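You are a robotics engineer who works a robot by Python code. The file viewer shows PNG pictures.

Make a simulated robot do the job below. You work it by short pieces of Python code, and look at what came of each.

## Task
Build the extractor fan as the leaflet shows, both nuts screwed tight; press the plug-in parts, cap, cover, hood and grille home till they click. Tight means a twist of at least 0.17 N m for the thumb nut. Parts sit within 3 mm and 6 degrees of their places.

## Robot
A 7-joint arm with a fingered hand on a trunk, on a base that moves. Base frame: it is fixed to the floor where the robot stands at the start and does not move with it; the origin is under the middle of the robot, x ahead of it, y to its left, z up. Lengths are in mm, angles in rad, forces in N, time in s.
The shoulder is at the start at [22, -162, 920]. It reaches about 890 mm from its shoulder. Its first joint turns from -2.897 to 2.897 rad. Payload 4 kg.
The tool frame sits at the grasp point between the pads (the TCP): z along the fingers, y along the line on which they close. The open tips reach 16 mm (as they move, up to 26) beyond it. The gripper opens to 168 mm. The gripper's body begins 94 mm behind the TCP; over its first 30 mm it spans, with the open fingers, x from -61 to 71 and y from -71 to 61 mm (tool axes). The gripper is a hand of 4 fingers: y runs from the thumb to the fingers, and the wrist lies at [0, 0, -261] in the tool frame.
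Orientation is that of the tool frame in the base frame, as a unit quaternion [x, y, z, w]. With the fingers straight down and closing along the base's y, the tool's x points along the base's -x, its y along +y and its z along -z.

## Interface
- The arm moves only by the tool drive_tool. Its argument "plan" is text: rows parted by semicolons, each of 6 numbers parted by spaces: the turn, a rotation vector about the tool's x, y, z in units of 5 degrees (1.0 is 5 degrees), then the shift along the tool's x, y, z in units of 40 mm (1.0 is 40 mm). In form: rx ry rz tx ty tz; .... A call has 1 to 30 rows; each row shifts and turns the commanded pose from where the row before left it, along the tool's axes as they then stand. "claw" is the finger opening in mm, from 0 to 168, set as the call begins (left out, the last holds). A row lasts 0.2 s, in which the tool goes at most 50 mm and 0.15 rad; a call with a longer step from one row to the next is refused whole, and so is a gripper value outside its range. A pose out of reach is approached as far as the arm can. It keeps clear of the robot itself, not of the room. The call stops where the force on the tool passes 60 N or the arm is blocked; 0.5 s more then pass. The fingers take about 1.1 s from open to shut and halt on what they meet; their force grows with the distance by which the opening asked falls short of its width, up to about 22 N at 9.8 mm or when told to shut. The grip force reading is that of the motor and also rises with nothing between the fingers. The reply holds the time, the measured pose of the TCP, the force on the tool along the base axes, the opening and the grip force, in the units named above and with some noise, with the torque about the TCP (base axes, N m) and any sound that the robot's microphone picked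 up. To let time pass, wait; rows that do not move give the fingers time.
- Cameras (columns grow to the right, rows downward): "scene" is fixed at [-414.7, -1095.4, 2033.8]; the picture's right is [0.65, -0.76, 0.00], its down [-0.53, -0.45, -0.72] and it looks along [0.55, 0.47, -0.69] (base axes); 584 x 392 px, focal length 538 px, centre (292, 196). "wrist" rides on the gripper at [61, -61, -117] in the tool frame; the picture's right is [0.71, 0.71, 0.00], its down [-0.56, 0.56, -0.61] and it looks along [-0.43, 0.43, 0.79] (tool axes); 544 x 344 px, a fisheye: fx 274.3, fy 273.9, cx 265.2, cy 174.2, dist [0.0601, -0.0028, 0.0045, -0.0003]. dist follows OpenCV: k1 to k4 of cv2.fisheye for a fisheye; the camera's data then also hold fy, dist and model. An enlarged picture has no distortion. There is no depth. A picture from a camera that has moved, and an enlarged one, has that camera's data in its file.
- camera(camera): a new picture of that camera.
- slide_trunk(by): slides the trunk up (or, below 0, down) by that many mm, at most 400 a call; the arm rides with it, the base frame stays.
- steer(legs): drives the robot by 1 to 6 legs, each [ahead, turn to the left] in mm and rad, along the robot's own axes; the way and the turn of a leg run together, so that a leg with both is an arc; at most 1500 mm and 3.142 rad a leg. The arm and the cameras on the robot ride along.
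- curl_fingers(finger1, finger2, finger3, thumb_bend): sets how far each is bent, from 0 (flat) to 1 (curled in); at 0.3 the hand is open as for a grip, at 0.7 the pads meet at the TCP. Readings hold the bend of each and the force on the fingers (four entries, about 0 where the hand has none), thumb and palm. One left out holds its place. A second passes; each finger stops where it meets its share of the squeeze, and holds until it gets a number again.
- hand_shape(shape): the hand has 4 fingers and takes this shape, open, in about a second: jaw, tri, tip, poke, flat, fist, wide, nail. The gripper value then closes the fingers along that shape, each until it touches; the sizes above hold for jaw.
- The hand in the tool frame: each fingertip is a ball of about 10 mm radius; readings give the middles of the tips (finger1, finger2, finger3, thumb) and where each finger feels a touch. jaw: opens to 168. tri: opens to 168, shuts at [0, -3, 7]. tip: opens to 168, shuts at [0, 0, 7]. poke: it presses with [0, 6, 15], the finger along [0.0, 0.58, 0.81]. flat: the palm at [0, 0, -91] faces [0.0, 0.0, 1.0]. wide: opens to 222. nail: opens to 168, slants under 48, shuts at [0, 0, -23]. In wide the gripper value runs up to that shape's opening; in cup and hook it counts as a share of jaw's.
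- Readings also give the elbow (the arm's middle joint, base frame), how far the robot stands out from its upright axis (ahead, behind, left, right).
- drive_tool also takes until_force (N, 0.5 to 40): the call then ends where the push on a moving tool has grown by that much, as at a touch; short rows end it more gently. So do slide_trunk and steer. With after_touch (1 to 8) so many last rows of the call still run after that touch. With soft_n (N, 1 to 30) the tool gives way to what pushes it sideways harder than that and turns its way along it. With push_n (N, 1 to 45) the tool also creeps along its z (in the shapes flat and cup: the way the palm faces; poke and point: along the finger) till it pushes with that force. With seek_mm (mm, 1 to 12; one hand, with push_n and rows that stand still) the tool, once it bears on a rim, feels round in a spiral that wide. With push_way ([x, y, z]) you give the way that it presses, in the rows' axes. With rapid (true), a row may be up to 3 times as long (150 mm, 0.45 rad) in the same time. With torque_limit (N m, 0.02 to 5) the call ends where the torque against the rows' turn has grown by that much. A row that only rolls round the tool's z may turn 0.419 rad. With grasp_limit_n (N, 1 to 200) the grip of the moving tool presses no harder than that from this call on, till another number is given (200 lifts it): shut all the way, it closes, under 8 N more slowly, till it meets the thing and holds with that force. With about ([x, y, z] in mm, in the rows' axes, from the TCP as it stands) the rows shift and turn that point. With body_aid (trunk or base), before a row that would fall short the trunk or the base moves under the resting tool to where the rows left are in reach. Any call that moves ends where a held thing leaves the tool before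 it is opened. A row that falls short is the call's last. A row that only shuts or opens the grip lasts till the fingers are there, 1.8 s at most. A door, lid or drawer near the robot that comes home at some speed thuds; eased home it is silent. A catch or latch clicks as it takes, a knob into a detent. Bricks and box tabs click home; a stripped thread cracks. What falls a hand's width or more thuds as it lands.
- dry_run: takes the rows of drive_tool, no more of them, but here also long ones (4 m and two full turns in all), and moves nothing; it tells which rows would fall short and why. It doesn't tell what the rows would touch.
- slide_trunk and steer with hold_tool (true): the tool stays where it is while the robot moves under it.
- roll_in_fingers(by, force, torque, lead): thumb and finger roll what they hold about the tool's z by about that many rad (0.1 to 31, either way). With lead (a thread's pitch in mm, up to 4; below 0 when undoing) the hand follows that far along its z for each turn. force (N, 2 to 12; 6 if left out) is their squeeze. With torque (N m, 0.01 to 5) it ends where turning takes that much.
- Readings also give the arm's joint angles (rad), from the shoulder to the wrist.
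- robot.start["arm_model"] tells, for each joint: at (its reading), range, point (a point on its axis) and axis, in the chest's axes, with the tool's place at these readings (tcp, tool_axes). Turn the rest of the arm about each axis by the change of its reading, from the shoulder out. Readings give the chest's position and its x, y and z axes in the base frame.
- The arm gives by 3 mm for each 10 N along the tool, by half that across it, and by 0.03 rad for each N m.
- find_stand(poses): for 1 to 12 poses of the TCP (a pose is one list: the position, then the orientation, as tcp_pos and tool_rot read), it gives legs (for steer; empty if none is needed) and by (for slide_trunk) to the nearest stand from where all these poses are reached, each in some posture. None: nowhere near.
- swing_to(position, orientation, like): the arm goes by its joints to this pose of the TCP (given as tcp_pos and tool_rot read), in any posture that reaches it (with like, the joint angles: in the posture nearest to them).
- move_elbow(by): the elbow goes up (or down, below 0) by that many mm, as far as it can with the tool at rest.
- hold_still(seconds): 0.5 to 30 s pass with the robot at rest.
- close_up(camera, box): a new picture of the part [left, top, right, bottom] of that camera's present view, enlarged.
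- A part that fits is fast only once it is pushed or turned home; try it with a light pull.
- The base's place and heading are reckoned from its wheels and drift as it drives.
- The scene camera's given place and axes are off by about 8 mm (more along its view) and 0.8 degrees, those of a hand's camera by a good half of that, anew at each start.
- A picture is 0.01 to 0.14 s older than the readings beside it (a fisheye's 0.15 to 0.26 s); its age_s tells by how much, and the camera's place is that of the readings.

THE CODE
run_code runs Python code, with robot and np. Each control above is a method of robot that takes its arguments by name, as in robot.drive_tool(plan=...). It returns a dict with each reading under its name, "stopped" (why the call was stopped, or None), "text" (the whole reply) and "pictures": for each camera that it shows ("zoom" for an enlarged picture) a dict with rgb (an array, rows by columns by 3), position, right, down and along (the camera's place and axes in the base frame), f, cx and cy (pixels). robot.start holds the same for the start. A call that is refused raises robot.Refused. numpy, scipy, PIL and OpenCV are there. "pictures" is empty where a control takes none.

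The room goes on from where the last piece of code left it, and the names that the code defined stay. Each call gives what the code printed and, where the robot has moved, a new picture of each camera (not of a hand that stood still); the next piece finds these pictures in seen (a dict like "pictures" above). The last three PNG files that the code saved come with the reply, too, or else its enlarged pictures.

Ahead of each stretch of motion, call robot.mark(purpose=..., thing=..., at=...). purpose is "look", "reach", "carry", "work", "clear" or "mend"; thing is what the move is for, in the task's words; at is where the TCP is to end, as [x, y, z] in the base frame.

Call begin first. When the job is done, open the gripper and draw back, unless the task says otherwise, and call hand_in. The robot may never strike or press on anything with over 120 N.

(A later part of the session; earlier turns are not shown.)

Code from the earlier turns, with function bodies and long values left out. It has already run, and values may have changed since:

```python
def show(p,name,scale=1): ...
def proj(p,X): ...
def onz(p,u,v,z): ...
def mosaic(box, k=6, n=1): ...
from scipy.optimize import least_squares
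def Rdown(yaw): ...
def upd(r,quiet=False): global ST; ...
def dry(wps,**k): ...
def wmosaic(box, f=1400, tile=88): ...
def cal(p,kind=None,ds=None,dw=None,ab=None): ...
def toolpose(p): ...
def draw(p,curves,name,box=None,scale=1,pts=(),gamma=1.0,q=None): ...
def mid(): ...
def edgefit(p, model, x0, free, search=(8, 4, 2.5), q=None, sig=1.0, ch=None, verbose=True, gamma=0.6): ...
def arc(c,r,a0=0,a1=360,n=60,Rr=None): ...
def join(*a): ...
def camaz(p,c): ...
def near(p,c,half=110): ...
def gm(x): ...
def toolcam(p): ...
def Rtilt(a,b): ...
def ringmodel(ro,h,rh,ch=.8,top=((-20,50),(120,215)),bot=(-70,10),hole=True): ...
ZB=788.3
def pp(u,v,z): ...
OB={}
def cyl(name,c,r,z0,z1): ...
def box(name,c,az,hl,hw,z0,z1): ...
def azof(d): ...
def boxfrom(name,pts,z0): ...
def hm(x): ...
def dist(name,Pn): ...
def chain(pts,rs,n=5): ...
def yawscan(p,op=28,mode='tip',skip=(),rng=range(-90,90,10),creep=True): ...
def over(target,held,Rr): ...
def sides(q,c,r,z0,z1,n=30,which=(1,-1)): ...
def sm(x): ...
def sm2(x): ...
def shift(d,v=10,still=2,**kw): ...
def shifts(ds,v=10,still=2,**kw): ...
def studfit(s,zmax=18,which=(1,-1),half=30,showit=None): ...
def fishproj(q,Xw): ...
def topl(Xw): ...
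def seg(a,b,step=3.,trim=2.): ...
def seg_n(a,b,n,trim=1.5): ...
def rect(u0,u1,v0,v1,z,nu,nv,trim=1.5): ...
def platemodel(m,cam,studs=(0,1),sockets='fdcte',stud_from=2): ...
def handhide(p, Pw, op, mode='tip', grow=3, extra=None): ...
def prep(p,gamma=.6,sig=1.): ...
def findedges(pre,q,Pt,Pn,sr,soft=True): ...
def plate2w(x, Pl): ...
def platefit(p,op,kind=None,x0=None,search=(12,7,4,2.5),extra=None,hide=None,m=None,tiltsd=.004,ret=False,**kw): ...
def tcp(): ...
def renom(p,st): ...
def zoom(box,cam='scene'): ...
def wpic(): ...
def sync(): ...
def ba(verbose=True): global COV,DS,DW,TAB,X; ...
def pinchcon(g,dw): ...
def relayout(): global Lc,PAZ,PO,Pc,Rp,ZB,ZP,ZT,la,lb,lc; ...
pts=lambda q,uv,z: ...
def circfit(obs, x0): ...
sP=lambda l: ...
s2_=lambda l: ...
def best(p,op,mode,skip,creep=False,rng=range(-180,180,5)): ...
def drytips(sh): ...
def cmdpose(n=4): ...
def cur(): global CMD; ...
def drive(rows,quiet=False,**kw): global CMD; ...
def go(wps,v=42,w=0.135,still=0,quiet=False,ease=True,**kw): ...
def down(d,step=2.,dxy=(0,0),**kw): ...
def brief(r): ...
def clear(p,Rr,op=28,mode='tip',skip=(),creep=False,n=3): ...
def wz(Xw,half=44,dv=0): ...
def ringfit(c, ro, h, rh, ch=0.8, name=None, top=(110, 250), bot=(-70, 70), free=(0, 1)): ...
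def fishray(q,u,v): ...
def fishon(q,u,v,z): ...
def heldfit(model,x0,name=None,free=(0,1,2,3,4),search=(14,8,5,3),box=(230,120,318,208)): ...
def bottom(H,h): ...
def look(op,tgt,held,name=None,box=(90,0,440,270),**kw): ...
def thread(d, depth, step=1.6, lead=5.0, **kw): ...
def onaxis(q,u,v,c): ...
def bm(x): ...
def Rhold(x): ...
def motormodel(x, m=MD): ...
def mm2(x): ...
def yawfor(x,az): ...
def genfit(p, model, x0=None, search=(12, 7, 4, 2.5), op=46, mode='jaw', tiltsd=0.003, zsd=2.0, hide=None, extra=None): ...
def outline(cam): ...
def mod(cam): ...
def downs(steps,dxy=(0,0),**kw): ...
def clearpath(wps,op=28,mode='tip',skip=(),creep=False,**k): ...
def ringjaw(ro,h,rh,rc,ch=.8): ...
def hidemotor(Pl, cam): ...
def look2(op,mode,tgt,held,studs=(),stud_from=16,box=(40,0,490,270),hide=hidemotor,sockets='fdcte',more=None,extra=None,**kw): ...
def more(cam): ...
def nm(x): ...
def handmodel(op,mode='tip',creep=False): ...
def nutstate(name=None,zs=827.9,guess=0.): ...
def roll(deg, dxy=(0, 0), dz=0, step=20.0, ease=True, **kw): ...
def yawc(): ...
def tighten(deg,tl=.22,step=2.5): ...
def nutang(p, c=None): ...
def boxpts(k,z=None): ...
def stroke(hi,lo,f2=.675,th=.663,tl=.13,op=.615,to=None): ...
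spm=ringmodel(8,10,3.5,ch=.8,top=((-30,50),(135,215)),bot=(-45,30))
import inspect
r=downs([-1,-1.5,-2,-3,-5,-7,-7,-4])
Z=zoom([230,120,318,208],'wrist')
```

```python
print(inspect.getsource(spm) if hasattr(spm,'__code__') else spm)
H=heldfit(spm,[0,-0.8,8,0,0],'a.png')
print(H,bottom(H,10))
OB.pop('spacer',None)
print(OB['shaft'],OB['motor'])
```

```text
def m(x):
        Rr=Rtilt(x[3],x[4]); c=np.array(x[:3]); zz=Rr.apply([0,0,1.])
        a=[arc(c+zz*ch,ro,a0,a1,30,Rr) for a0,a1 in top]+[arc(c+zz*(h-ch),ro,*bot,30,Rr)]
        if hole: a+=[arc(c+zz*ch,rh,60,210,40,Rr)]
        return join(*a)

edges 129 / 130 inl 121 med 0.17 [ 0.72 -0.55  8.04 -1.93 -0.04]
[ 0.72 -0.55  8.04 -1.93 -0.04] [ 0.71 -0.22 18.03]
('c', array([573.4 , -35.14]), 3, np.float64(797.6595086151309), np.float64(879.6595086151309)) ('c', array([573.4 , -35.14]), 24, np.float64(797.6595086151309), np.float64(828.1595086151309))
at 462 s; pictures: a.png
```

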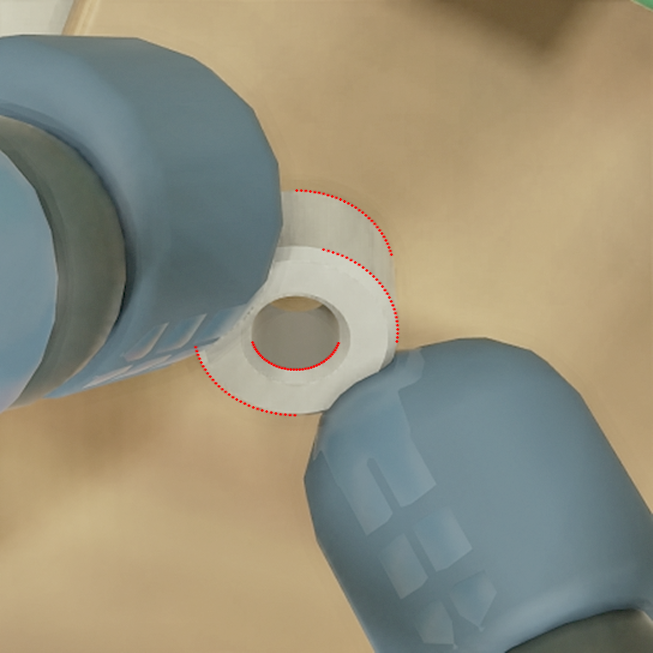

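```python
HB=bottom(H,10)
Rt=Rdown(-50); p0,R0=cur()
tg=over([573.2,-35.6,879.5+14],HB,Rt)
wps=[([p0[0]+1,p0[1]-1,948],R0,25),([510,-600,956],R0,36),([566,-130,945],Rt,40),(tg+[0,0,16],Rt,24),(tg,Rt,12)]
print(tg); c=clearpath(wps,op=14,mode='tip',creep=True)
print(dry(wps))
```

```text
[573.82 -36.   911.53]
[(7.3, 'hood', array([ 479., -702.,  839.])), (16.8, 'hoodtop', array([ 495., -650.,  952.])), (17.2, 'shaft', array([574., -36., 912.]))]
27 every row is in reach
fingertips at the last pose, as now bent (base frame): [[501.0, 51.0, 916.0], [586.0, -27.0, 905.0], [648.0, -124.0, 916.0], [562.0, -47.0, 905.0]]
None
at 462 s; pictures: scene, wrist
```

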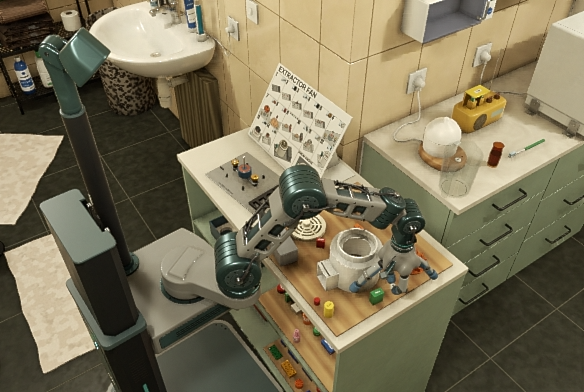

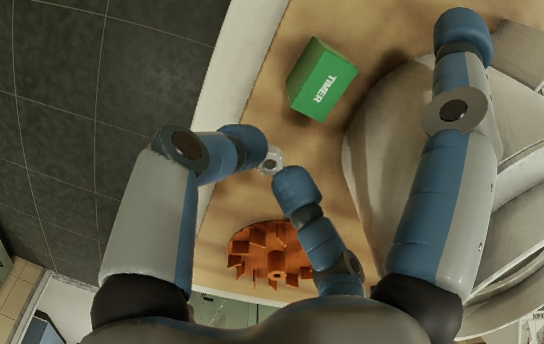

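```python
robot.mark(purpose='carry',thing='spacer',at=[573.8,-36.0,846.5])
r=go(wps,still=2)
print(r['finger forces'])
M=wmosaic([190,40,360,210],f=1400); show(M,'a.png')
```

```text
t 467.5 tcp [574.8, -36.7, 911.2] yaw -49.9 tilt [-0.01  0.26] F [-0.2, -0.4, -0.6] T [-0.01, 0.0, 0.01] op 13.5 ff [0.0, 1.5, 0.0, 0.1, 1.5]  {'mean force': [-0.03, 0.51, 0.23], 'touch': [None, [-0.1, 7.4, 8.2], None, [-0.7, -8.2, 8.2]]}
[0.0, 1.5, 0.0, 0.1, 1.5, 0.0]
at 468 s; pictures: scene, wrist, a.png
```

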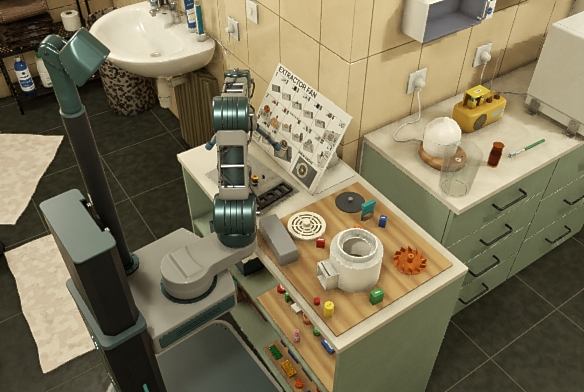

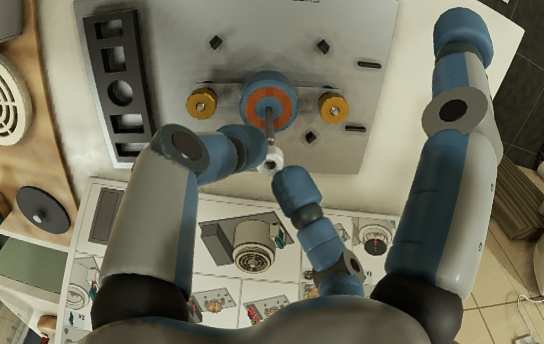

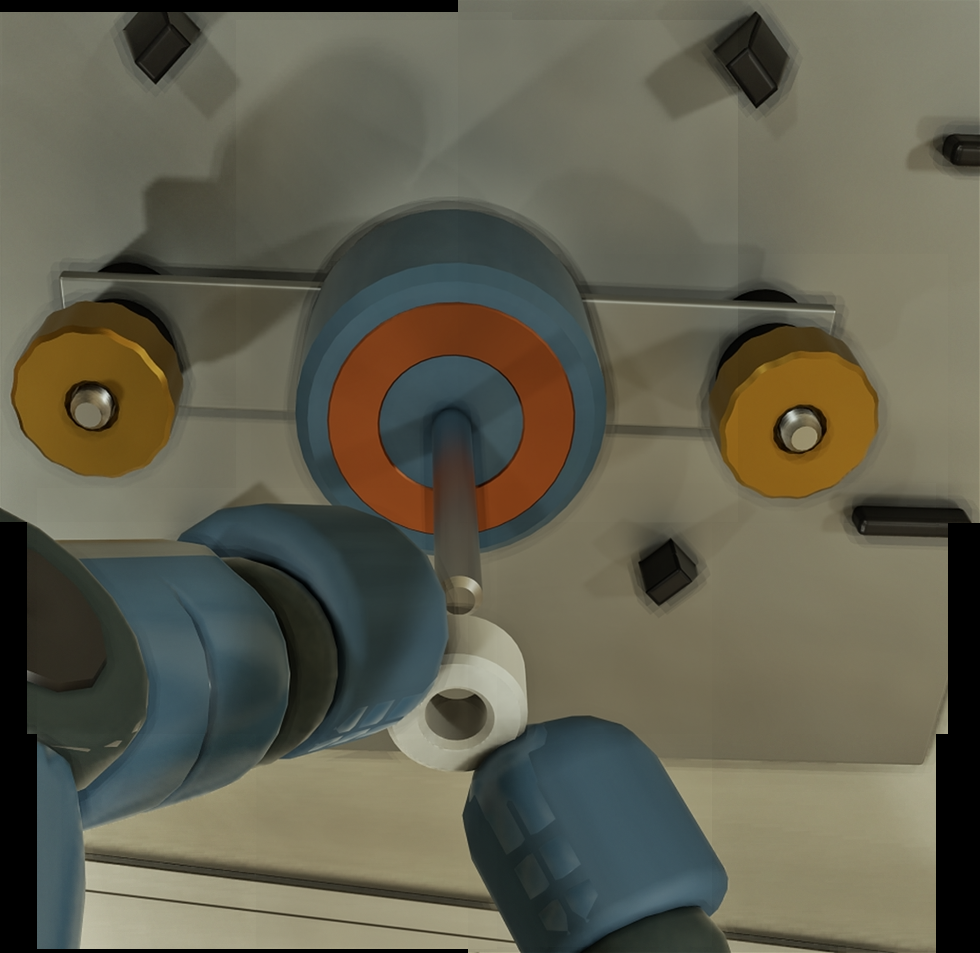

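```python
H=heldfit(spm,H); HB=bottom(H,10); print(HB)
def shaftmore(cam):
    return join(sides({'position':cam},np.array([0.,0]),3,60,90,30))
d,M2,x=look2(14,'tip',[0,0,93.8],HB,studs=(0,1),stud_from=40,box=(70,0,420,215),more=None)
q=cal(M)
# direct: shaft top circle + ring on the motor top
def mtop(y): return join(arc([y[0],y[1],y[2]],y[3],n=40))
def shm(y): return join(sides(q,np.array(y[:2]),3,y[2]-25,y[2]-3,30),arc([y[0],y[1],y[2]],y[3],n=30))
T0=plate2w(x,np.array([[0,0,93.8]]))[0]; print('T0',T0, proj(q,T0[None]))
y=edgefit(M,shm,[*onz(q,461,599,T0[2])[:2],T0[2],2.0],[0,1,3],search=(6,4,2.5))
zm=plate2w(x,np.array([[0,0,42.7]]))[0]
y2=edgefit(M,mtop,[*onz(q,452,421,zm[2])[:2],zm[2],11],[0,1,3],search=(10,6,3))
y3=edgefit(M,mtop,[*y2[:3],19],[0,1,3],search=(10,6,3))
tp,Rr=toolpose(M); print('held bottom',tp+Rr.apply(HB),'plate axis',zm)
draw(M,[shm(y)[0],mtop(y2)[0],mtop(y3)[0]],'b.png',(280,200,640,800),1.6,gamma=.7);
```

```text
edges 126 / 130 inl 120 med 0.14 [ 0.56 -0.53  7.89 -2.04 -0.05]
[ 0.55 -0.17 17.89]
fit: n 481 inl 382 med 0.38 shift [-0.3  -0.89  0.35] turn [ 0.15 -0.17  0.26]
to go [ -1.12   0.35 -13.51] | reading [574.8 -36.7 911.2] cmd [573.82 -36.   911.53]
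T0 [573.19 -35.96 879.81] [[456.03 601.62]]
edges 83 / 90 inl 75 med 0.22 [573.15 -35.53 879.81   1.96]
edges 36 / 40 inl 33 med 0.14 [572.86 -35.48 828.71  10.94]
edges 38 / 40 inl 35 med 0.18 [572.81 -35.48 828.71  18.93]
held bottom [574.31 -36.31 893.32] plate axis [573.34 -35.82 828.71]
at 468 s; pictures: a.png, b.png
```

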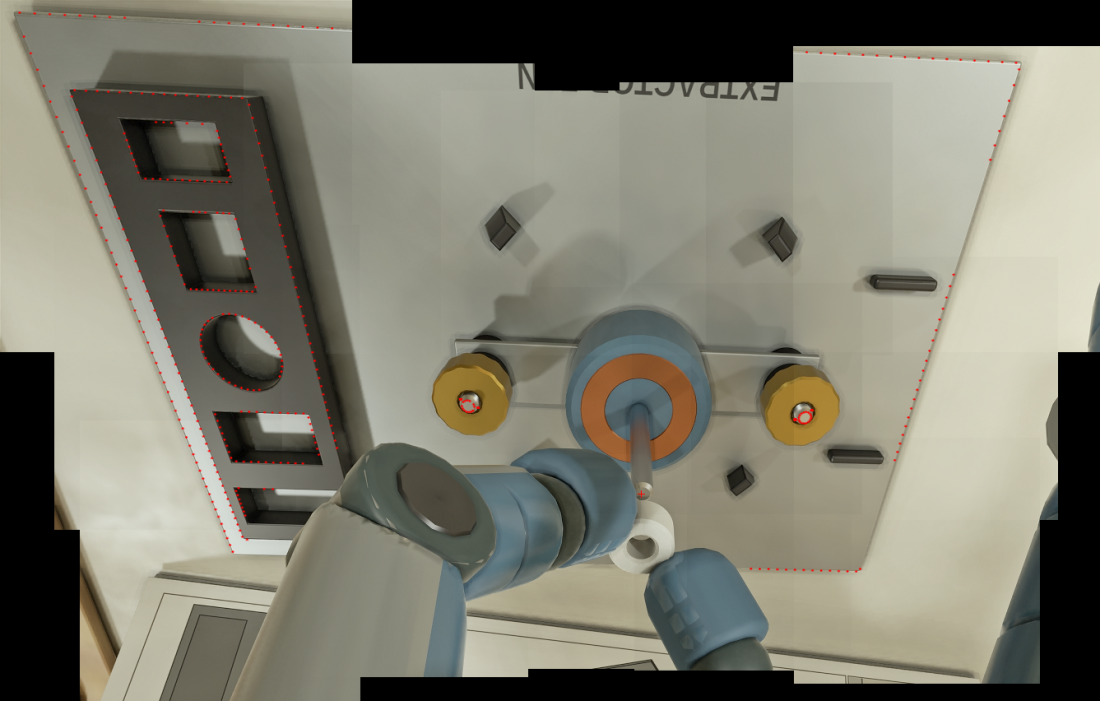

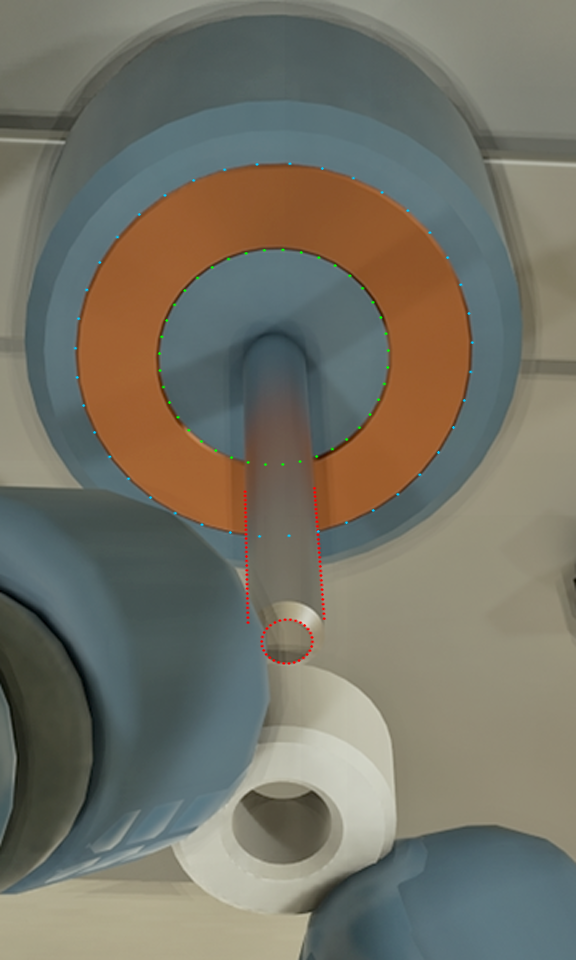

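```python
r=thread([-0.9,0.55],24,step=2.0,lead=6,until_force=3)
print(r['finger forces'])
Z=zoom([230,110,318,198],'wrist'); show(Z,'a.png')
```

```text
t 470.4 tcp [572.4, -34.8, 887.2] yaw -49.9 tilt [-0.01  0.26] F [-1.0, -0.3, -0.1] T [0.05, 0.01, 0.0] op 13.5 ff [0.0, 1.5, 0.0, 0.1, 1.3]  {'touch': [None, [0.1, 7.6, 9.1], None, [0.2, -8.0, 9.8]]}
[0.0, 1.5, 0.0, 0.1, 1.3, 0.0]
at 471 s; pictures: scene, wrist, a.png
```

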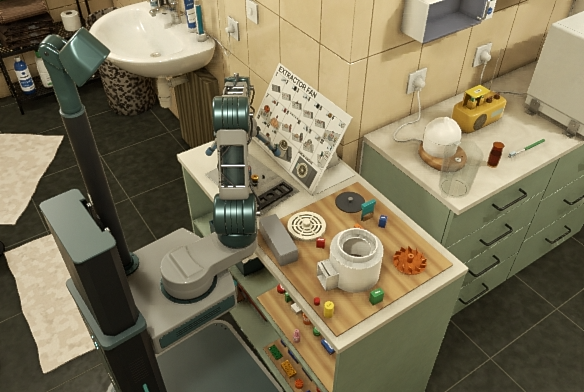

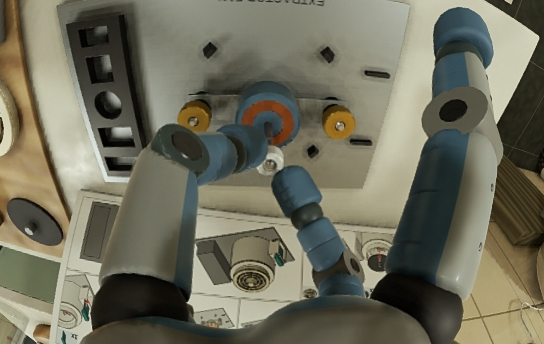

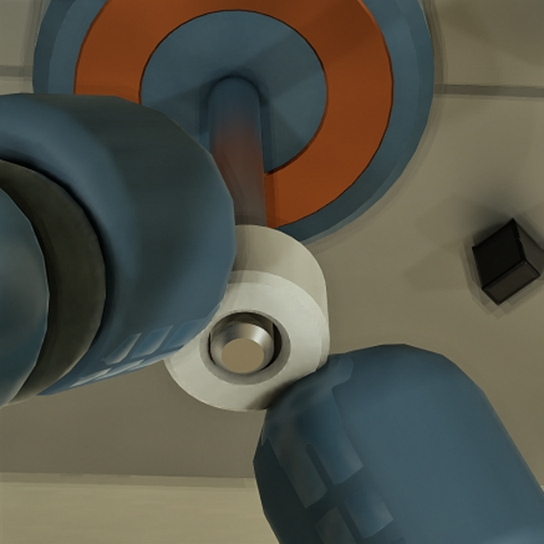

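```python
r=downs([3,4.5,5,5,5,5,4.5,3.5,2.5,1.5],dxy=(0.3,-0.3),until_force=4)
print(r['finger forces'])
Z=zoom([230,110,318,198],'wrist'); show(Z,'a.png')
```

```text
t 473.1 tcp [573.6, -37.7, 847.3] yaw -49.9 tilt [-0.01  0.26] F [0.1, 0.2, -0.4] T [-0.03, -0.01, -0.02] op 13.2 ff [0.0, 1.5, 0.0, 0.0, 1.5]  {'touch': [None, [-0.1, 8.0, 8.5], None, [0.1, -7.8, 8.7]]}
[0.0, 1.5, 0.0, 0.0, 1.5, 0.0]
at 473 s; pictures: scene, wrist, a.png
```

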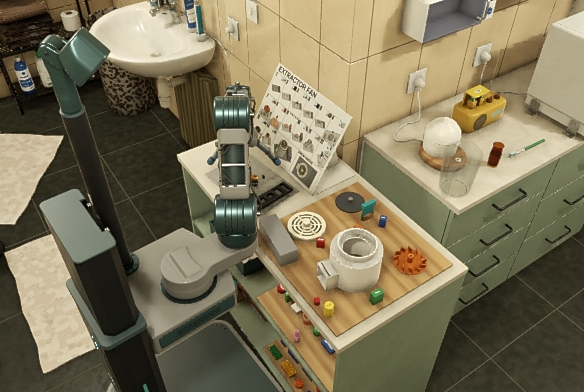

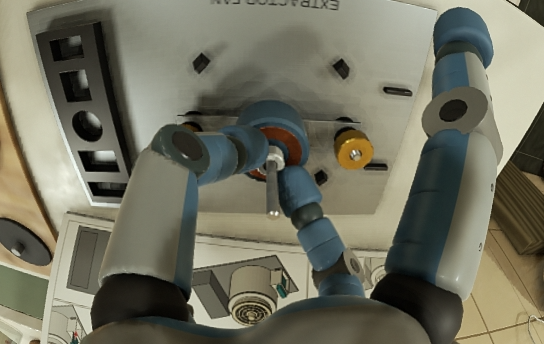

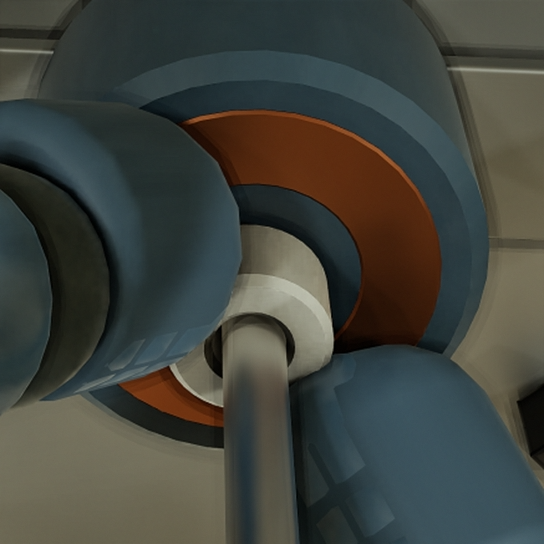

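```python
S=mosaic([385,238,433,282],6,3); show(S,'a.png',3)
print(OB['imp'],OB['hub'])
import os; print([f for f in os.listdir('.') if f.endswith('.png')])
```

```text
('c', array([ 613.91, -678.54]), 50, np.float64(787.0885793964486), 806.5999999999999) ('c', array([ 613.91, -678.54]), 9, np.float64(787.0885793964486), np.float64(815.9932592947665))
['w2.png', 'a.png', 'l3.png', 'c.png', 'h.png', 'l4.png', 'w0.png', 'l5.png', 'w3.png', 'w1.png', 'f.png', 'b.png']
at 473 s; pictures: a.png
```

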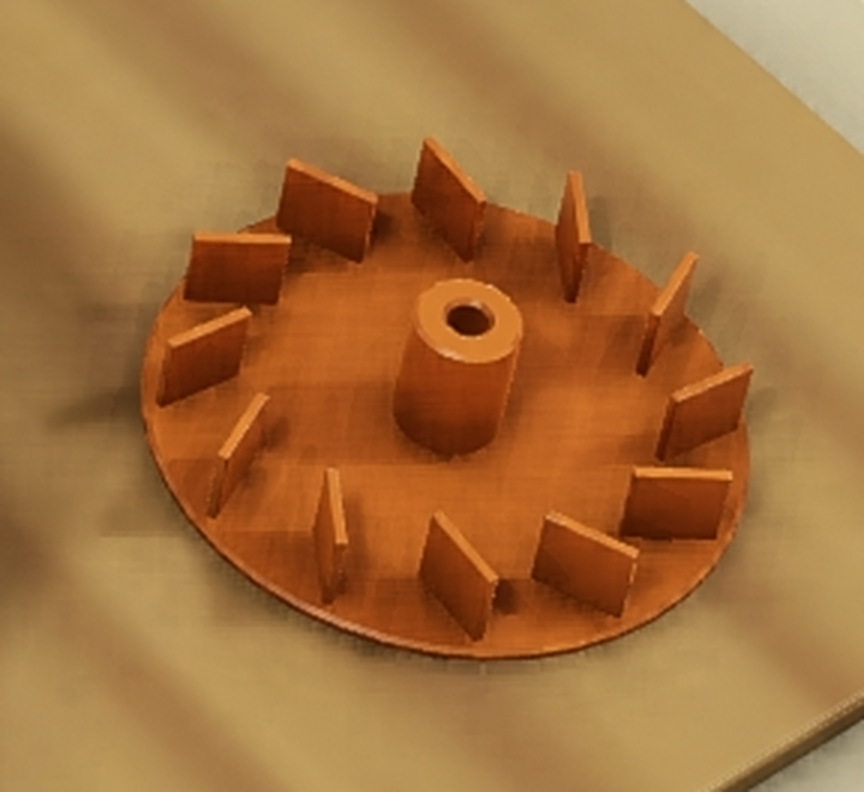

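```python
q=cal(S)
ti=np.array([(290,236),(377,199),(486,203),(590,243),(654,313),(670,397),(634,469),(551,514),(437,513),(331,468),(263,394),(248,309)])/3
bi=np.array([(280,302),(363,261),(471,260),(572,301),(641,374),(660,459),(622,535),(533,577),(420,575)])/3
to=np.array([(193,235),(291,161),(428,139),(574,172),(693,254),(749,366),(731,473),(637,552),(495,581),(342,541),(222,456),(168,346)])/3
def cf(Pn):
    f=lambda y:np.linalg.norm(Pn[:,:2]-y[:2],axis=1)-y[2]; s=least_squares(f,[*Pn[:,:2].mean(0),30]); return s.x,np.abs(s.fun).max()
cb,e=cf(np.array([onz(q,*u,ZB+2.5) for u in bi])); print('bottom inner',cb,e)
for z in (803,805,807,809):
    print(z,cf(np.array([onz(q,*u,z) for u in ti])),cf(np.array([onz(q,*u,z) for u in to]))[0])
for z in (813,815,817,819): print(z,onz(q,468/3,319/3,z))
Pn=np.array([onz(q,*u,806) for u in ti]); c=cf(Pn)[0]; print(np.degrees(np.arctan2(Pn[:,1]-c[1],Pn[:,0]-c[0])).round())
Pn=np.array([onz(q,*u,806) for u in to]); print(np.degrees(np.arctan2(Pn[:,1]-c[1],Pn[:,0]-c[0])).round())
print(np.linalg.norm(onz(q,415/3,318/3,815)-onz(q,522/3,322/3,815)))
```

```text
bottom inner [ 615.8  -678.93   35.16] 0.32339099277641736
803 (array([ 617.44, -677.6 ,   35.01]), np.float64(0.47074928088716916)) [ 617.46 -677.56   47.75]
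805 (array([ 615.77, -678.26,   34.95]), np.float64(0.4699846859617267)) [ 615.79 -678.22   47.67]
807 (array([ 614.1 , -678.92,   34.9 ]), np.float64(0.4692200911816684)) [ 614.12 -678.89   47.6 ]
809 (array([ 612.43, -679.59,   34.84]), np.float64(0.46845549624406146)) [ 612.45 -679.55   47.52]
813 [ 616.56 -678.11  813.  ]
815 [ 614.88 -678.78  815.  ]
817 [ 613.2  -679.45  817.  ]
819 [ 611.51 -680.12  819.  ]
[  84.   54.   24.   -6.  -35.  -65.  -94. -124. -155.  175.  145.  114.]
[  98.   67.   37.    8.  -23.  -53.  -82. -112. -142. -172.  158.  128.]
17.512644026130996
at 473 s; pictures: none, as the robot has not moved
```

```python
cyl('imp',[615.6,-678.5],50,ZB,805.2); cyl('hub',[615.6,-678.5],9,ZB,814.8)
robot.mark(purpose='clear',thing='spacer',at=[576,-50,925])
p0,R0=cur()
r=drive([np.zeros(6)],claw=40,grasp_limit_n=200,quiet=True)
r=go([(p0+[0,0,58],R0,25),([578,-60,925],R0,25)])
r=upd(robot.hand_shape(shape='jaw'))
Z=wz([573,-35.6,835],half=44); show(Z,'a.png')
wps=[([622,-420,925],R0),([622,-640,905],R0),([615.6,-678.5,872],R0,25),([615.6,-678.5,848],R0,15)]
clearpath(wps,op=26,mode='jaw'); dry(wps)
```

```text
t 476.0 tcp [578.0, -60.7, 923.0] yaw -49.9 tilt [-0.01  0.26] F [0.0, -0.4, -0.2] T [0.01, 0.03, 0.0] op 40.2 ff [0.0, 0.1, 0.0, 0.0, 0.0]  {}
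t 476.9 tcp [578.0, -60.4, 922.8] yaw -49.9 tilt [-0.01  0.26] F [1.5, -1.2, 0.8] T [0.01, -0.01, -0.04] op 167.4 ff [0.0, 0.0, 0.1, 0.0, 0.0]  {}
[(18.4, 'hub', array([ 616., -679.,  848.])), (24.3, 'imp', array([ 616., -679.,  848.])), (29.3, 'shaft', array([579., -67., 925.]))]
19 every row is in reach
fingertips at the last pose, as now bent (base frame): [[555.0, -606.0, 842.0], [686.0, -620.0, 841.0], [677.0, -752.0, 842.0], [545.0, -738.0, 841.0]]
at 477 s; pictures: scene, wrist, a.png
```

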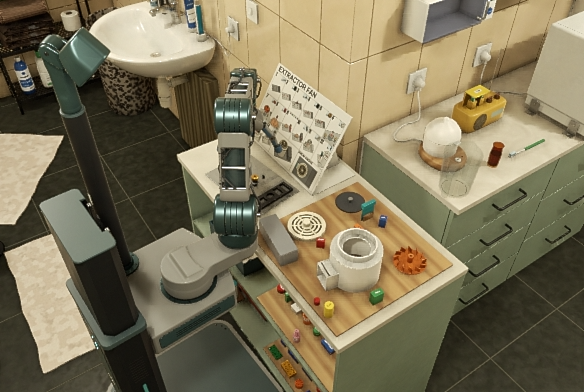

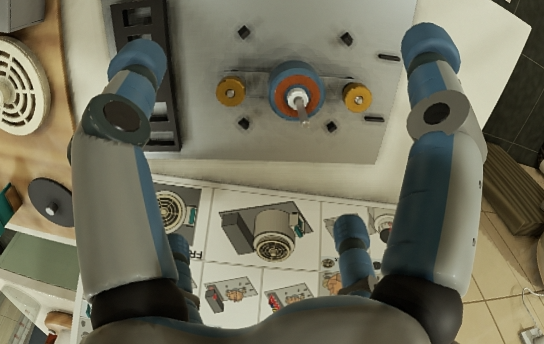

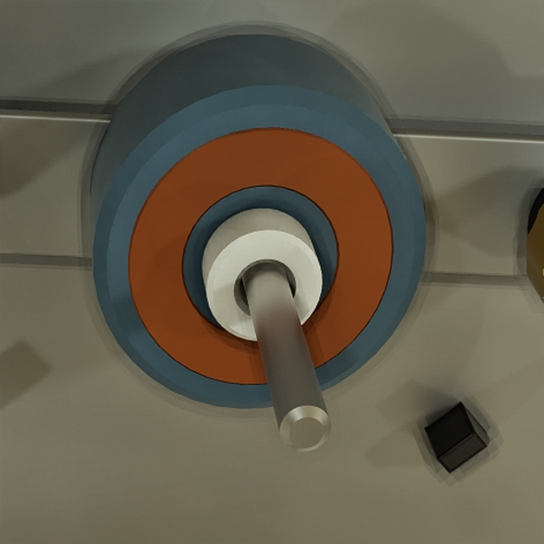

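```python
robot.mark(purpose='reach',thing='impeller',at=[615.6,-678.5,812.5])
r=go(wps,still=2,claw=27)
M=wmosaic([170,30,370,200],f=1200); show(M,'a.png')
```

```text
t 481.2 tcp [614.9, -678.5, 847.4] yaw -49.8 tilt [-0.01  0.26] F [-0.2, 0.4, -0.6] T [-0.02, 0.03, -0.01] op 27.2 ff [0.0, 0.0, 0.0, 0.1, 0.0]  {'mean force': [-0.29, 0.1, -0.44]}
at 481 s; pictures: scene, wrist, a.png
```

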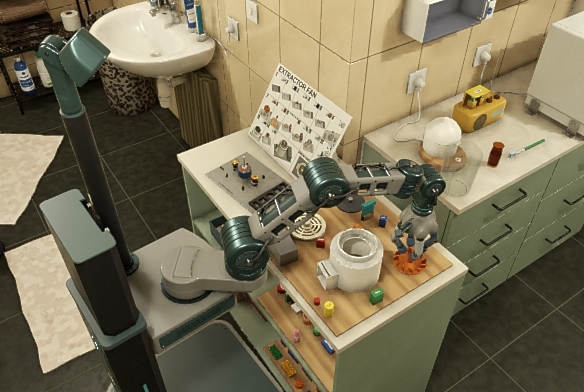

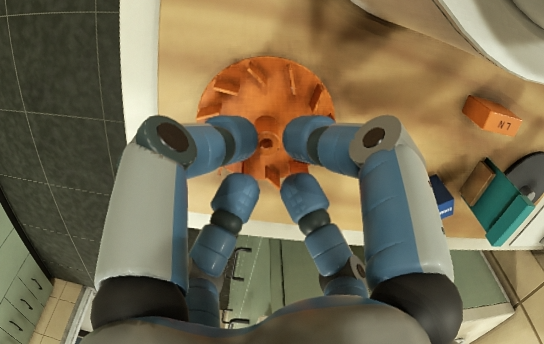

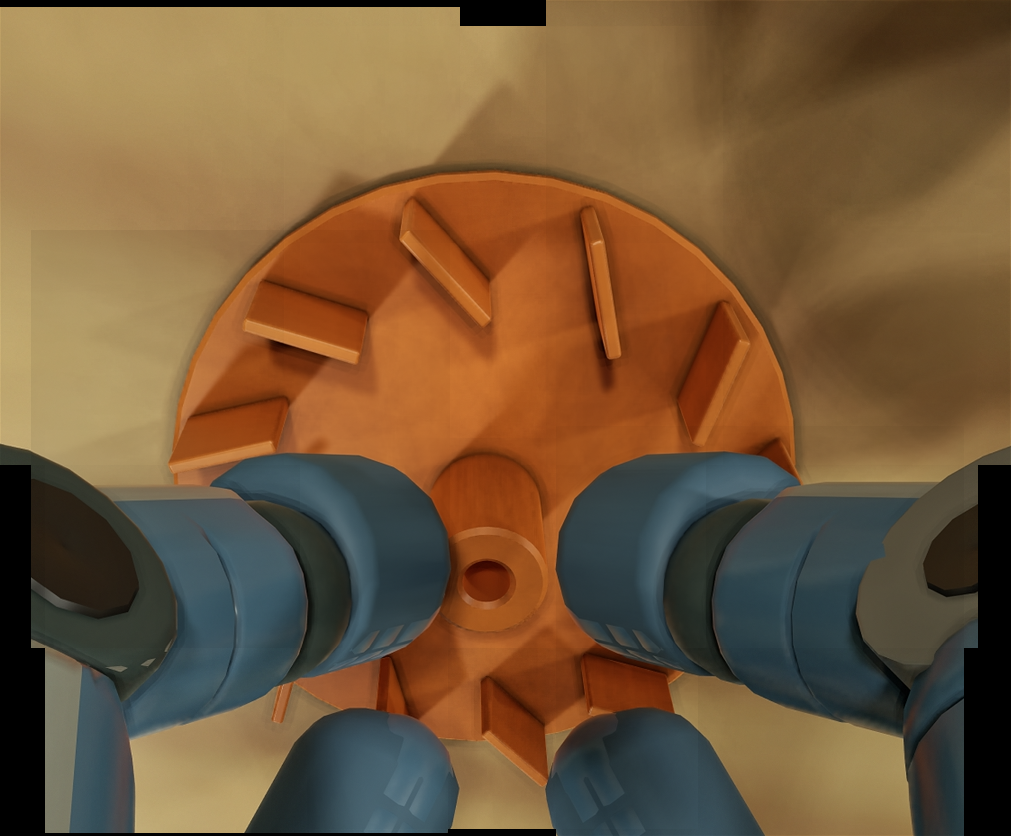

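```python
q=cal(M); tp,Rr=toolpose(M); az=azof(q['position'][:2]-np.array([615.6,-678.5]))
def dm(y): return join(arc([y[0],y[1],ZB+.3],y[2],az-75,az+75,70))
y=edgefit(M,dm,[615.6,-678.5,50],[0,1],search=(22,12,6,3)); y=edgefit(M,dm,y,[0,1,2],search=(5,3))
def hm(w): return join(arc([w[0],w[1],w[2]],w[3],az-10,az+200,40))
w=edgefit(M,hm,[*onz(q,489,580,815)[:2],815,8.1],[0,1,3],search=(5,3))
print(tp,tcp(),[onz(q,489,581,z) for z in (813,815,817)])
draw(M,[dm(y)[0],hm(w)[0]],'a.png',(150,150,850,750),1.4,gamma=.7);
```

```text
edges 69 / 70 inl 35 med 0.92 [ 614.73 -680.02   50.  ]
edges 70 / 70 inl 69 med 0.35 [ 615.49 -680.03   50.63]
edges 24 / 40 inl 19 med 0.24 [ 614.07 -679.91  815.      8.85]
[ 614.9 -678.5  847.4] [ 614.9 -678.5  847.4] [array([ 615.39, -679.67,  813.  ]), array([ 614.18, -679.6 ,  815.  ]), array([ 612.96, -679.53,  817.  ])]
at 481 s; pictures: a.png
```

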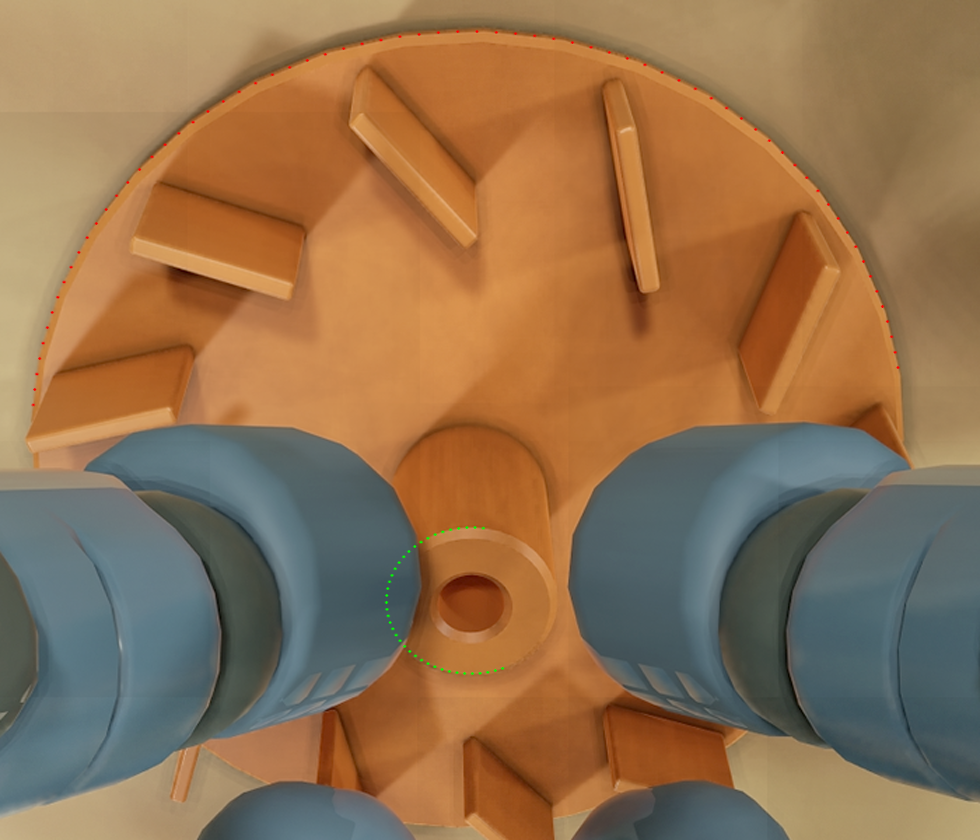

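```python
r=downs([3,5,5,5,5,5,4,2,1],dxy=(-0.4,-1.3),until_force=4)
if not r['stopped']:
    r=drive([np.zeros(6)]*2,claw=12)
    print(r['fingertips'],r['finger forces'])
Z=zoom([230,120,318,208],'wrist'); show(Z,'a.png')
```

```text
t 483.3 tcp [615.3, -681.4, 813.9] yaw -50.0 tilt [-0.11  0.3 ] F [-0.2, -0.4, -0.1] T [0.03, 0.01, -0.02] op 27.2 ff [0.0, 0.0, 0.0, 0.0, 0.0]  {}
t 484.7 tcp [615.2, -681.4, 813.9] yaw -50.0 tilt [-0.11  0.3 ] F [0.1, 0.8, 0.0] T [-0.02, 0.0, 0.0] op 17.9 ff [10.6, 10.1, 10.5, 0.0, 10.6]  {'mean force': [0.01, 0.24, 0.04], 'touch': [[9.1, -0.7, 5.0], [-0.3, 8.4, 4.9], [-8.2, 1.0, 5.3], [-0.7, -8.8, 5.2]]}
[[16.0, 0.1, 4.8], [0.0, 15.1, 5.3], [-14.9, 0.0, 5.7], [-0.3, -15.6, 4.9]] [10.6, 10.1, 10.5, 0.0, 10.6, 0.0]
at 485 s; pictures: scene, wrist, a.png
```

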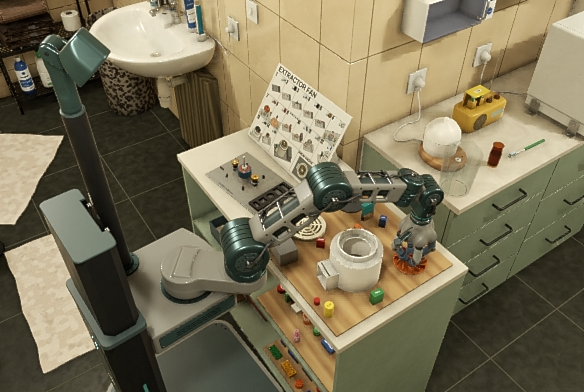

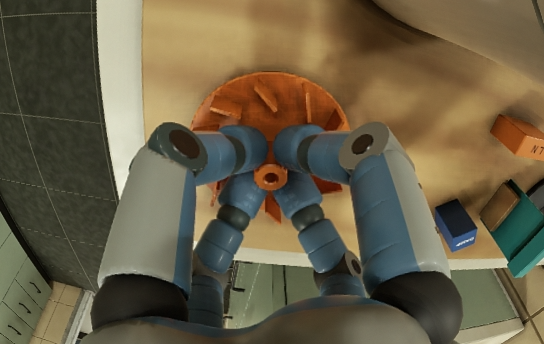

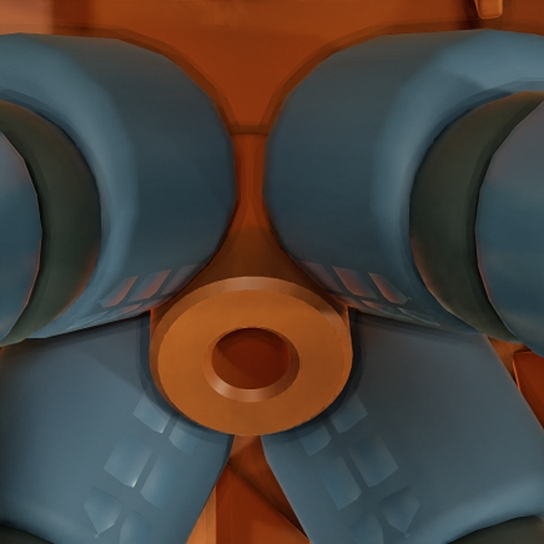

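```python
Mg=wmosaic([180,60,360,210],f=1200)
OB.pop('imp');OB.pop('hub')
p0,R0=cur(); Rt=Rdown(-50)
tg=np.array([573.1,-35.6,917.5])
wps=[(p0+[0,0,30],R0,14),([624,-640,900],Rt,32),([622,-420,925],Rt),([580,-90,932],Rt),(tg+[0,0,8],Rt,22),(tg,Rt,10)]
c=clearpath(wps,op=18,mode='jaw')
robot.mark(purpose='carry',thing='impeller',at=[573.1,-35.6,865.3])
if c>5: r=go(wps,still=2); print(r['finger forces'],r['fingertips'])
M=wmosaic([180,60,360,210],f=1200); show(M,'a.png')
```

```text
[(23.2, 'shaft', array([573., -36., 918.])), (35.1, 'hood', array([ 618., -669.,  858.])), (40.2, 'hoodtop', array([ 615., -680.,  815.]))]
t 489.8 tcp [574.5, -36.4, 920.1] yaw -49.9 tilt [0. 0.] F [-0.8, -0.3, 0.1] T [0.01, -0.01, -0.01] op 17.9 ff [10.8, 10.9, 11.0, 0.1, 10.3]  {'mean force': [-0.04, 0.5, -0.27], 'touch': [[9.4, -0.2, 5.0], [0.1, 9.0, 5.0], [-8.7, -0.5, 5.1], [-0.4, -8.9, 4.4]]}
[10.8, 10.9, 11.0, 0.1, 10.3, 0.0] [[16.0, 0.1, 4.8], [0.0, 15.1, 5.3], [-14.9, 0.0, 5.7], [-0.3, -15.6, 4.9]]
at 490 s; pictures: scene, wrist, a.png
```

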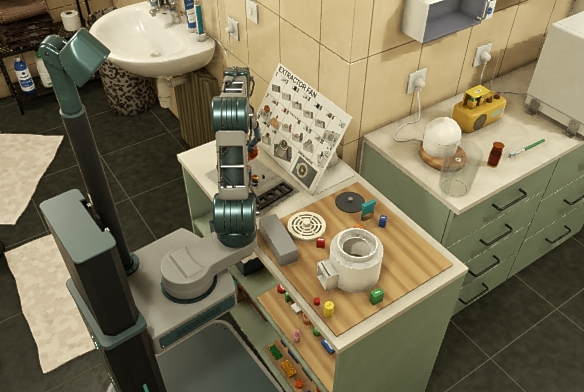

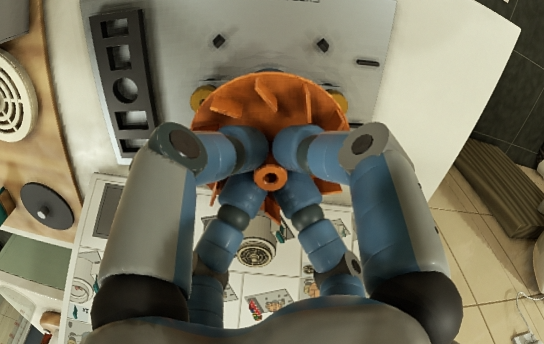

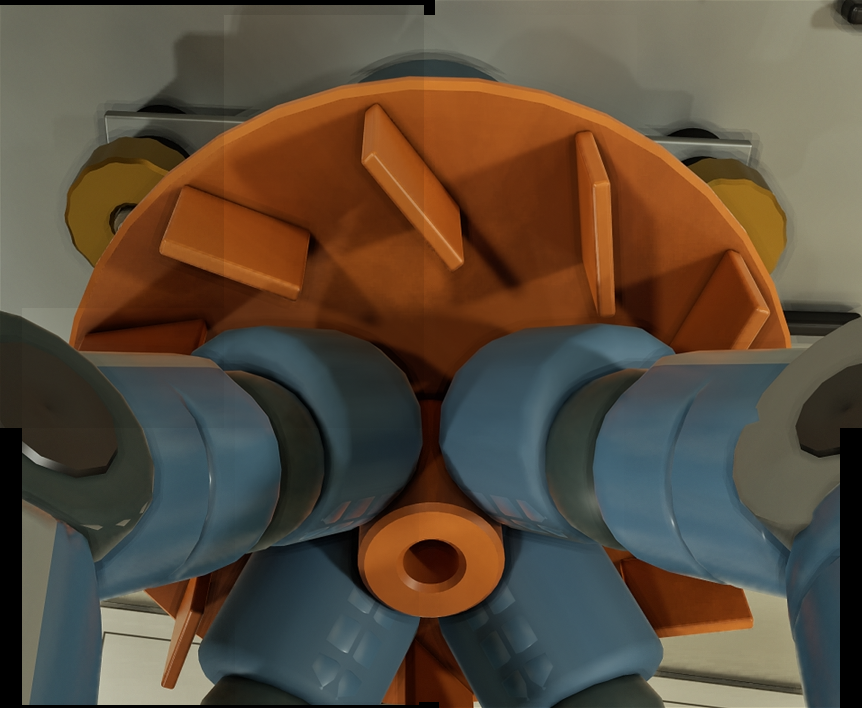

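```python
def impm(x):
    Rr=Rtilt(x[3],x[4]); c=np.array(x[:3]); zz=Rr.apply([0,0,1.])
    return join(arc(c+zz*.8,9,0,360,60,Rr),arc(c+zz*(x[5]-.3),x[6],-45-58,-45+58,70,Rr),arc(c+zz*.8,3.5,70,200,20,Rr))
for nm,Z in (('g',Mg),('h',M)):
    qt=toolcam(Z); xi=edgefit(Z,impm,[0.3,-0.3,-1,0,0,28,50.3],[0,1,5],search=(12,7,4),q=qt,verbose=False)
    xi=edgefit(Z,impm,xi,[0,1,2,5],search=(4,3),q=qt)
    xj=edgefit(Z,impm,np.r_[xi[:5],28,50.3],[0,1,2,3,4],search=(6,4,3),q=qt); print(bottom(xj,28))
draw(M,[impm(xj)[0]],'b.png',None,1.2,gamma=.7,q=qt)
def hideimp(Pl,cam):
    # hidden behind the held disc
    tpz=topl(tcp())-[0,0,26]; t=(tpz[2]-cam[2])/(Pl[:,2]-cam[2]); I=cam+(Pl-cam)*t[:,None]
    return hidemotor(Pl,cam)|(np.linalg.norm(I[:,:2]-tpz[:2],axis=1)<56)
HB=bottom(xj,28)
d,M2,x=look2(18,'jaw',[0,0,93.8],HB,studs=(),box=(70,0,420,215),hide=hideimp)
```

```text
edges 146 / 150 inl 140 med 0.26 [ 0.3   0.15 -3.24  0.    0.   27.6  50.3 ]
edges 148 / 150 inl 141 med 0.27 [ 0.29  0.16 -3.22 -0.21 -0.17 28.   50.3 ]
[ 0.21  0.26 24.78]
edges 109 / 150 inl 76 med 0.43 [ 0.23  0.19 -1.31  0.    0.   25.49 50.3 ]
edges 147 / 150 inl 135 med 0.26 [ 0.21  0.09 -3.44 -0.54 -0.11 28.   50.3 ]
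[ 0.15  0.35 24.56]
fit: n 347 inl 266 med 0.39 shift [0.31 0.19 1.29] turn [ 0.14 -0.04  0.34]
to go [ -0.94   1.2  -14.79] | reading [574.5 -36.4 920.1] cmd [573.1 -35.6 917.5]
at 490 s; pictures: b.png, a.png
```

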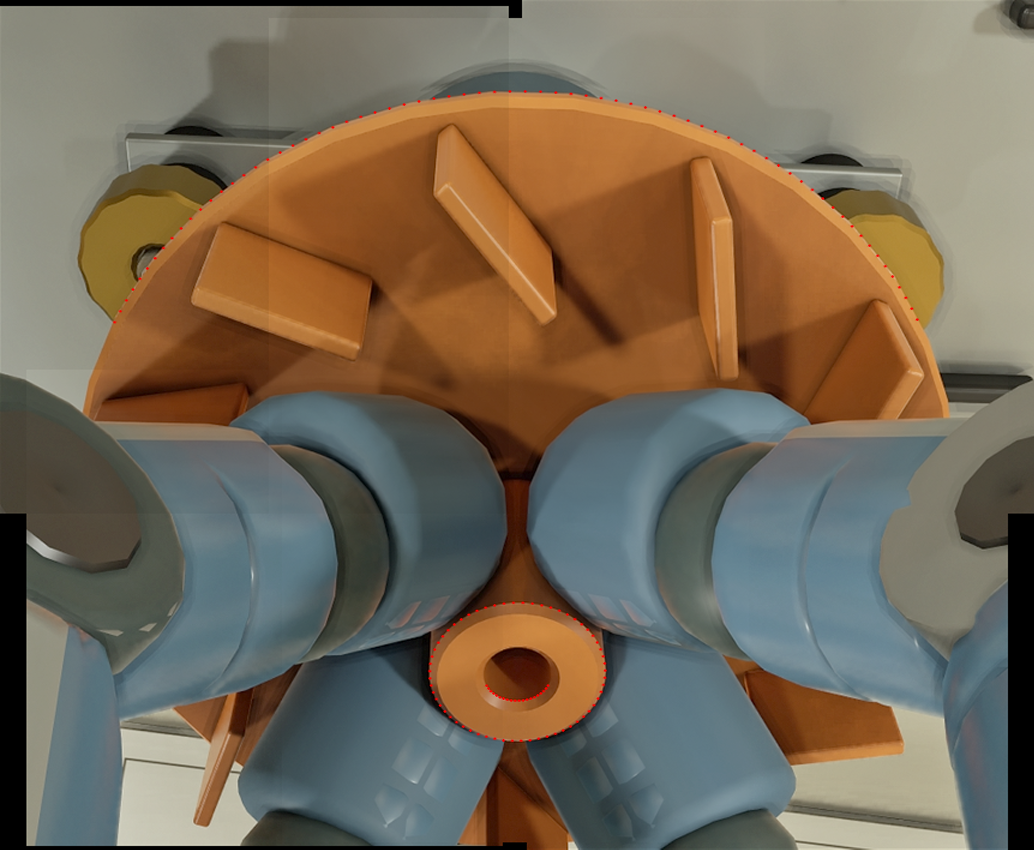

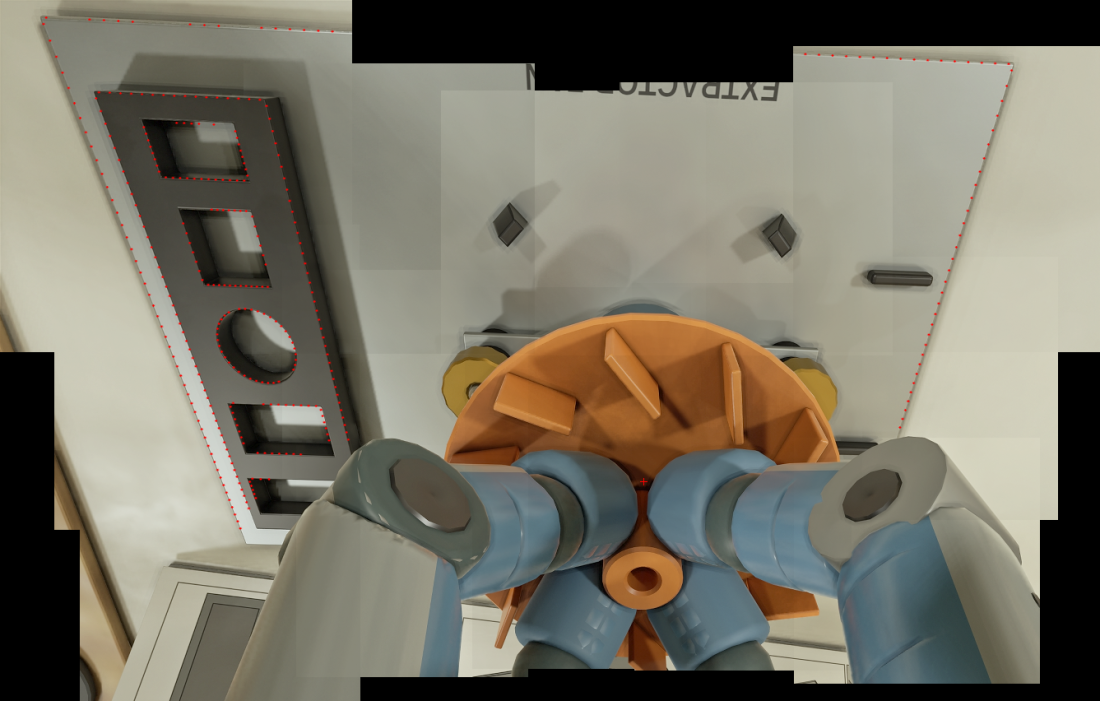

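```python
r=thread([-0.5,0.9],27,step=2.0,lead=6,until_force=5)
print(r['finger forces'])
Z=zoom([230,120,318,208],'wrist'); show(Z,'a.png')
```

```text
t 492.9 tcp [573.2, -36.1, 891.3] yaw -49.9 tilt [0. 0.] F [-2.1, 0.2, 0.2] T [-0.01, 0.04, 0.03] op 17.8 ff [10.7, 9.9, 10.3, 0.0, 11.1]  {'touch': [[8.9, 0.2, 6.0], [-0.1, 8.7, 4.7], [-8.1, 0.2, 5.0], [-0.3, -9.2, 5.0]]}
[10.7, 9.9, 10.3, 0.0, 11.1, 0.1]
at 493 s; pictures: scene, wrist, a.png
```

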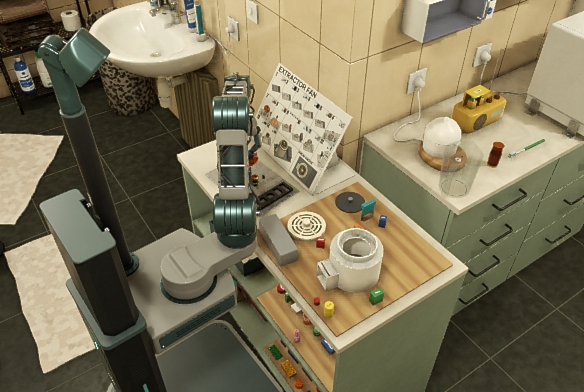

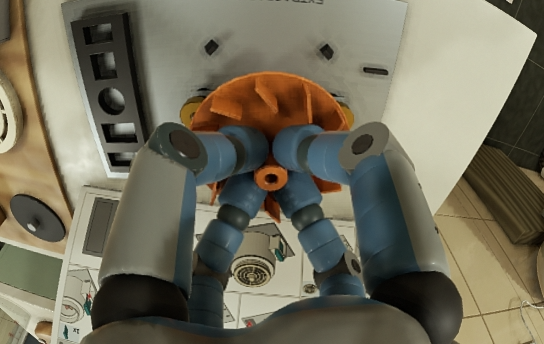

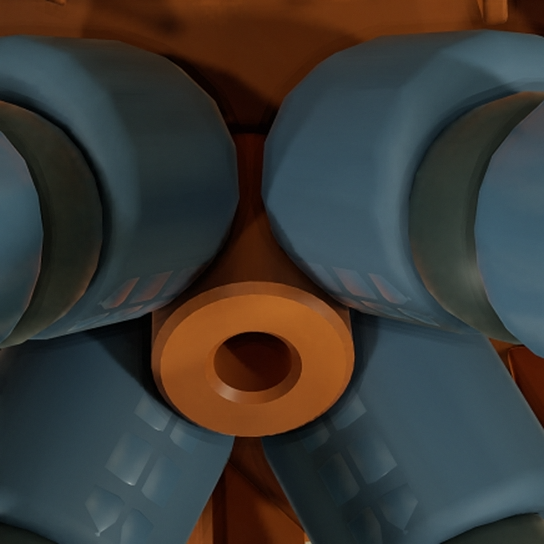

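```python
r=downs([3,4.5,5,5,4,3,2,1.5,1.5,1.5,1.5],dxy=(-0.2,0),until_force=6)
print(r['finger forces'],r.get('sound'),r['text'][-300:])
Z=zoom([230,120,318,208],'wrist'); show(Z,'a.png')
```

```text
t 495.4 tcp [574.2, -35.7, 861.7] yaw -49.9 tilt [0.15 0.06] F [-0.1, -1.4, 3.6] T [0.0, 0.0, -0.03] op 17.8 ff [10.7, 10.7, 11.1, 0.1, 11.4]  {'touch': [[8.8, -0.1, 4.9], [0.0, 9.1, 4.8], [-8.2, 0.1, 6.5], [0.4, -9.3, 5.1]]}
[10.7, 10.7, 11.1, 0.1, 11.4, 0.0] None  about the tool's z of: [3.142, -2.967]
trunk travel left (down, up): [-487.0, 103.0]
robot x, y, heading: [57.0, -249.5, -0.205]
stands out: [520.0, 263.0, 379.0, 267.0]
chest position: [56.7, -254.0, 1003.0]
chest axes: [[0.9787, -0.2055, 0.0002], [0.2055, 0.9787, 0.0001], [-0.0003, -0.0001, 1.0]]
at 495 s; pictures: scene, wrist, a.png
```

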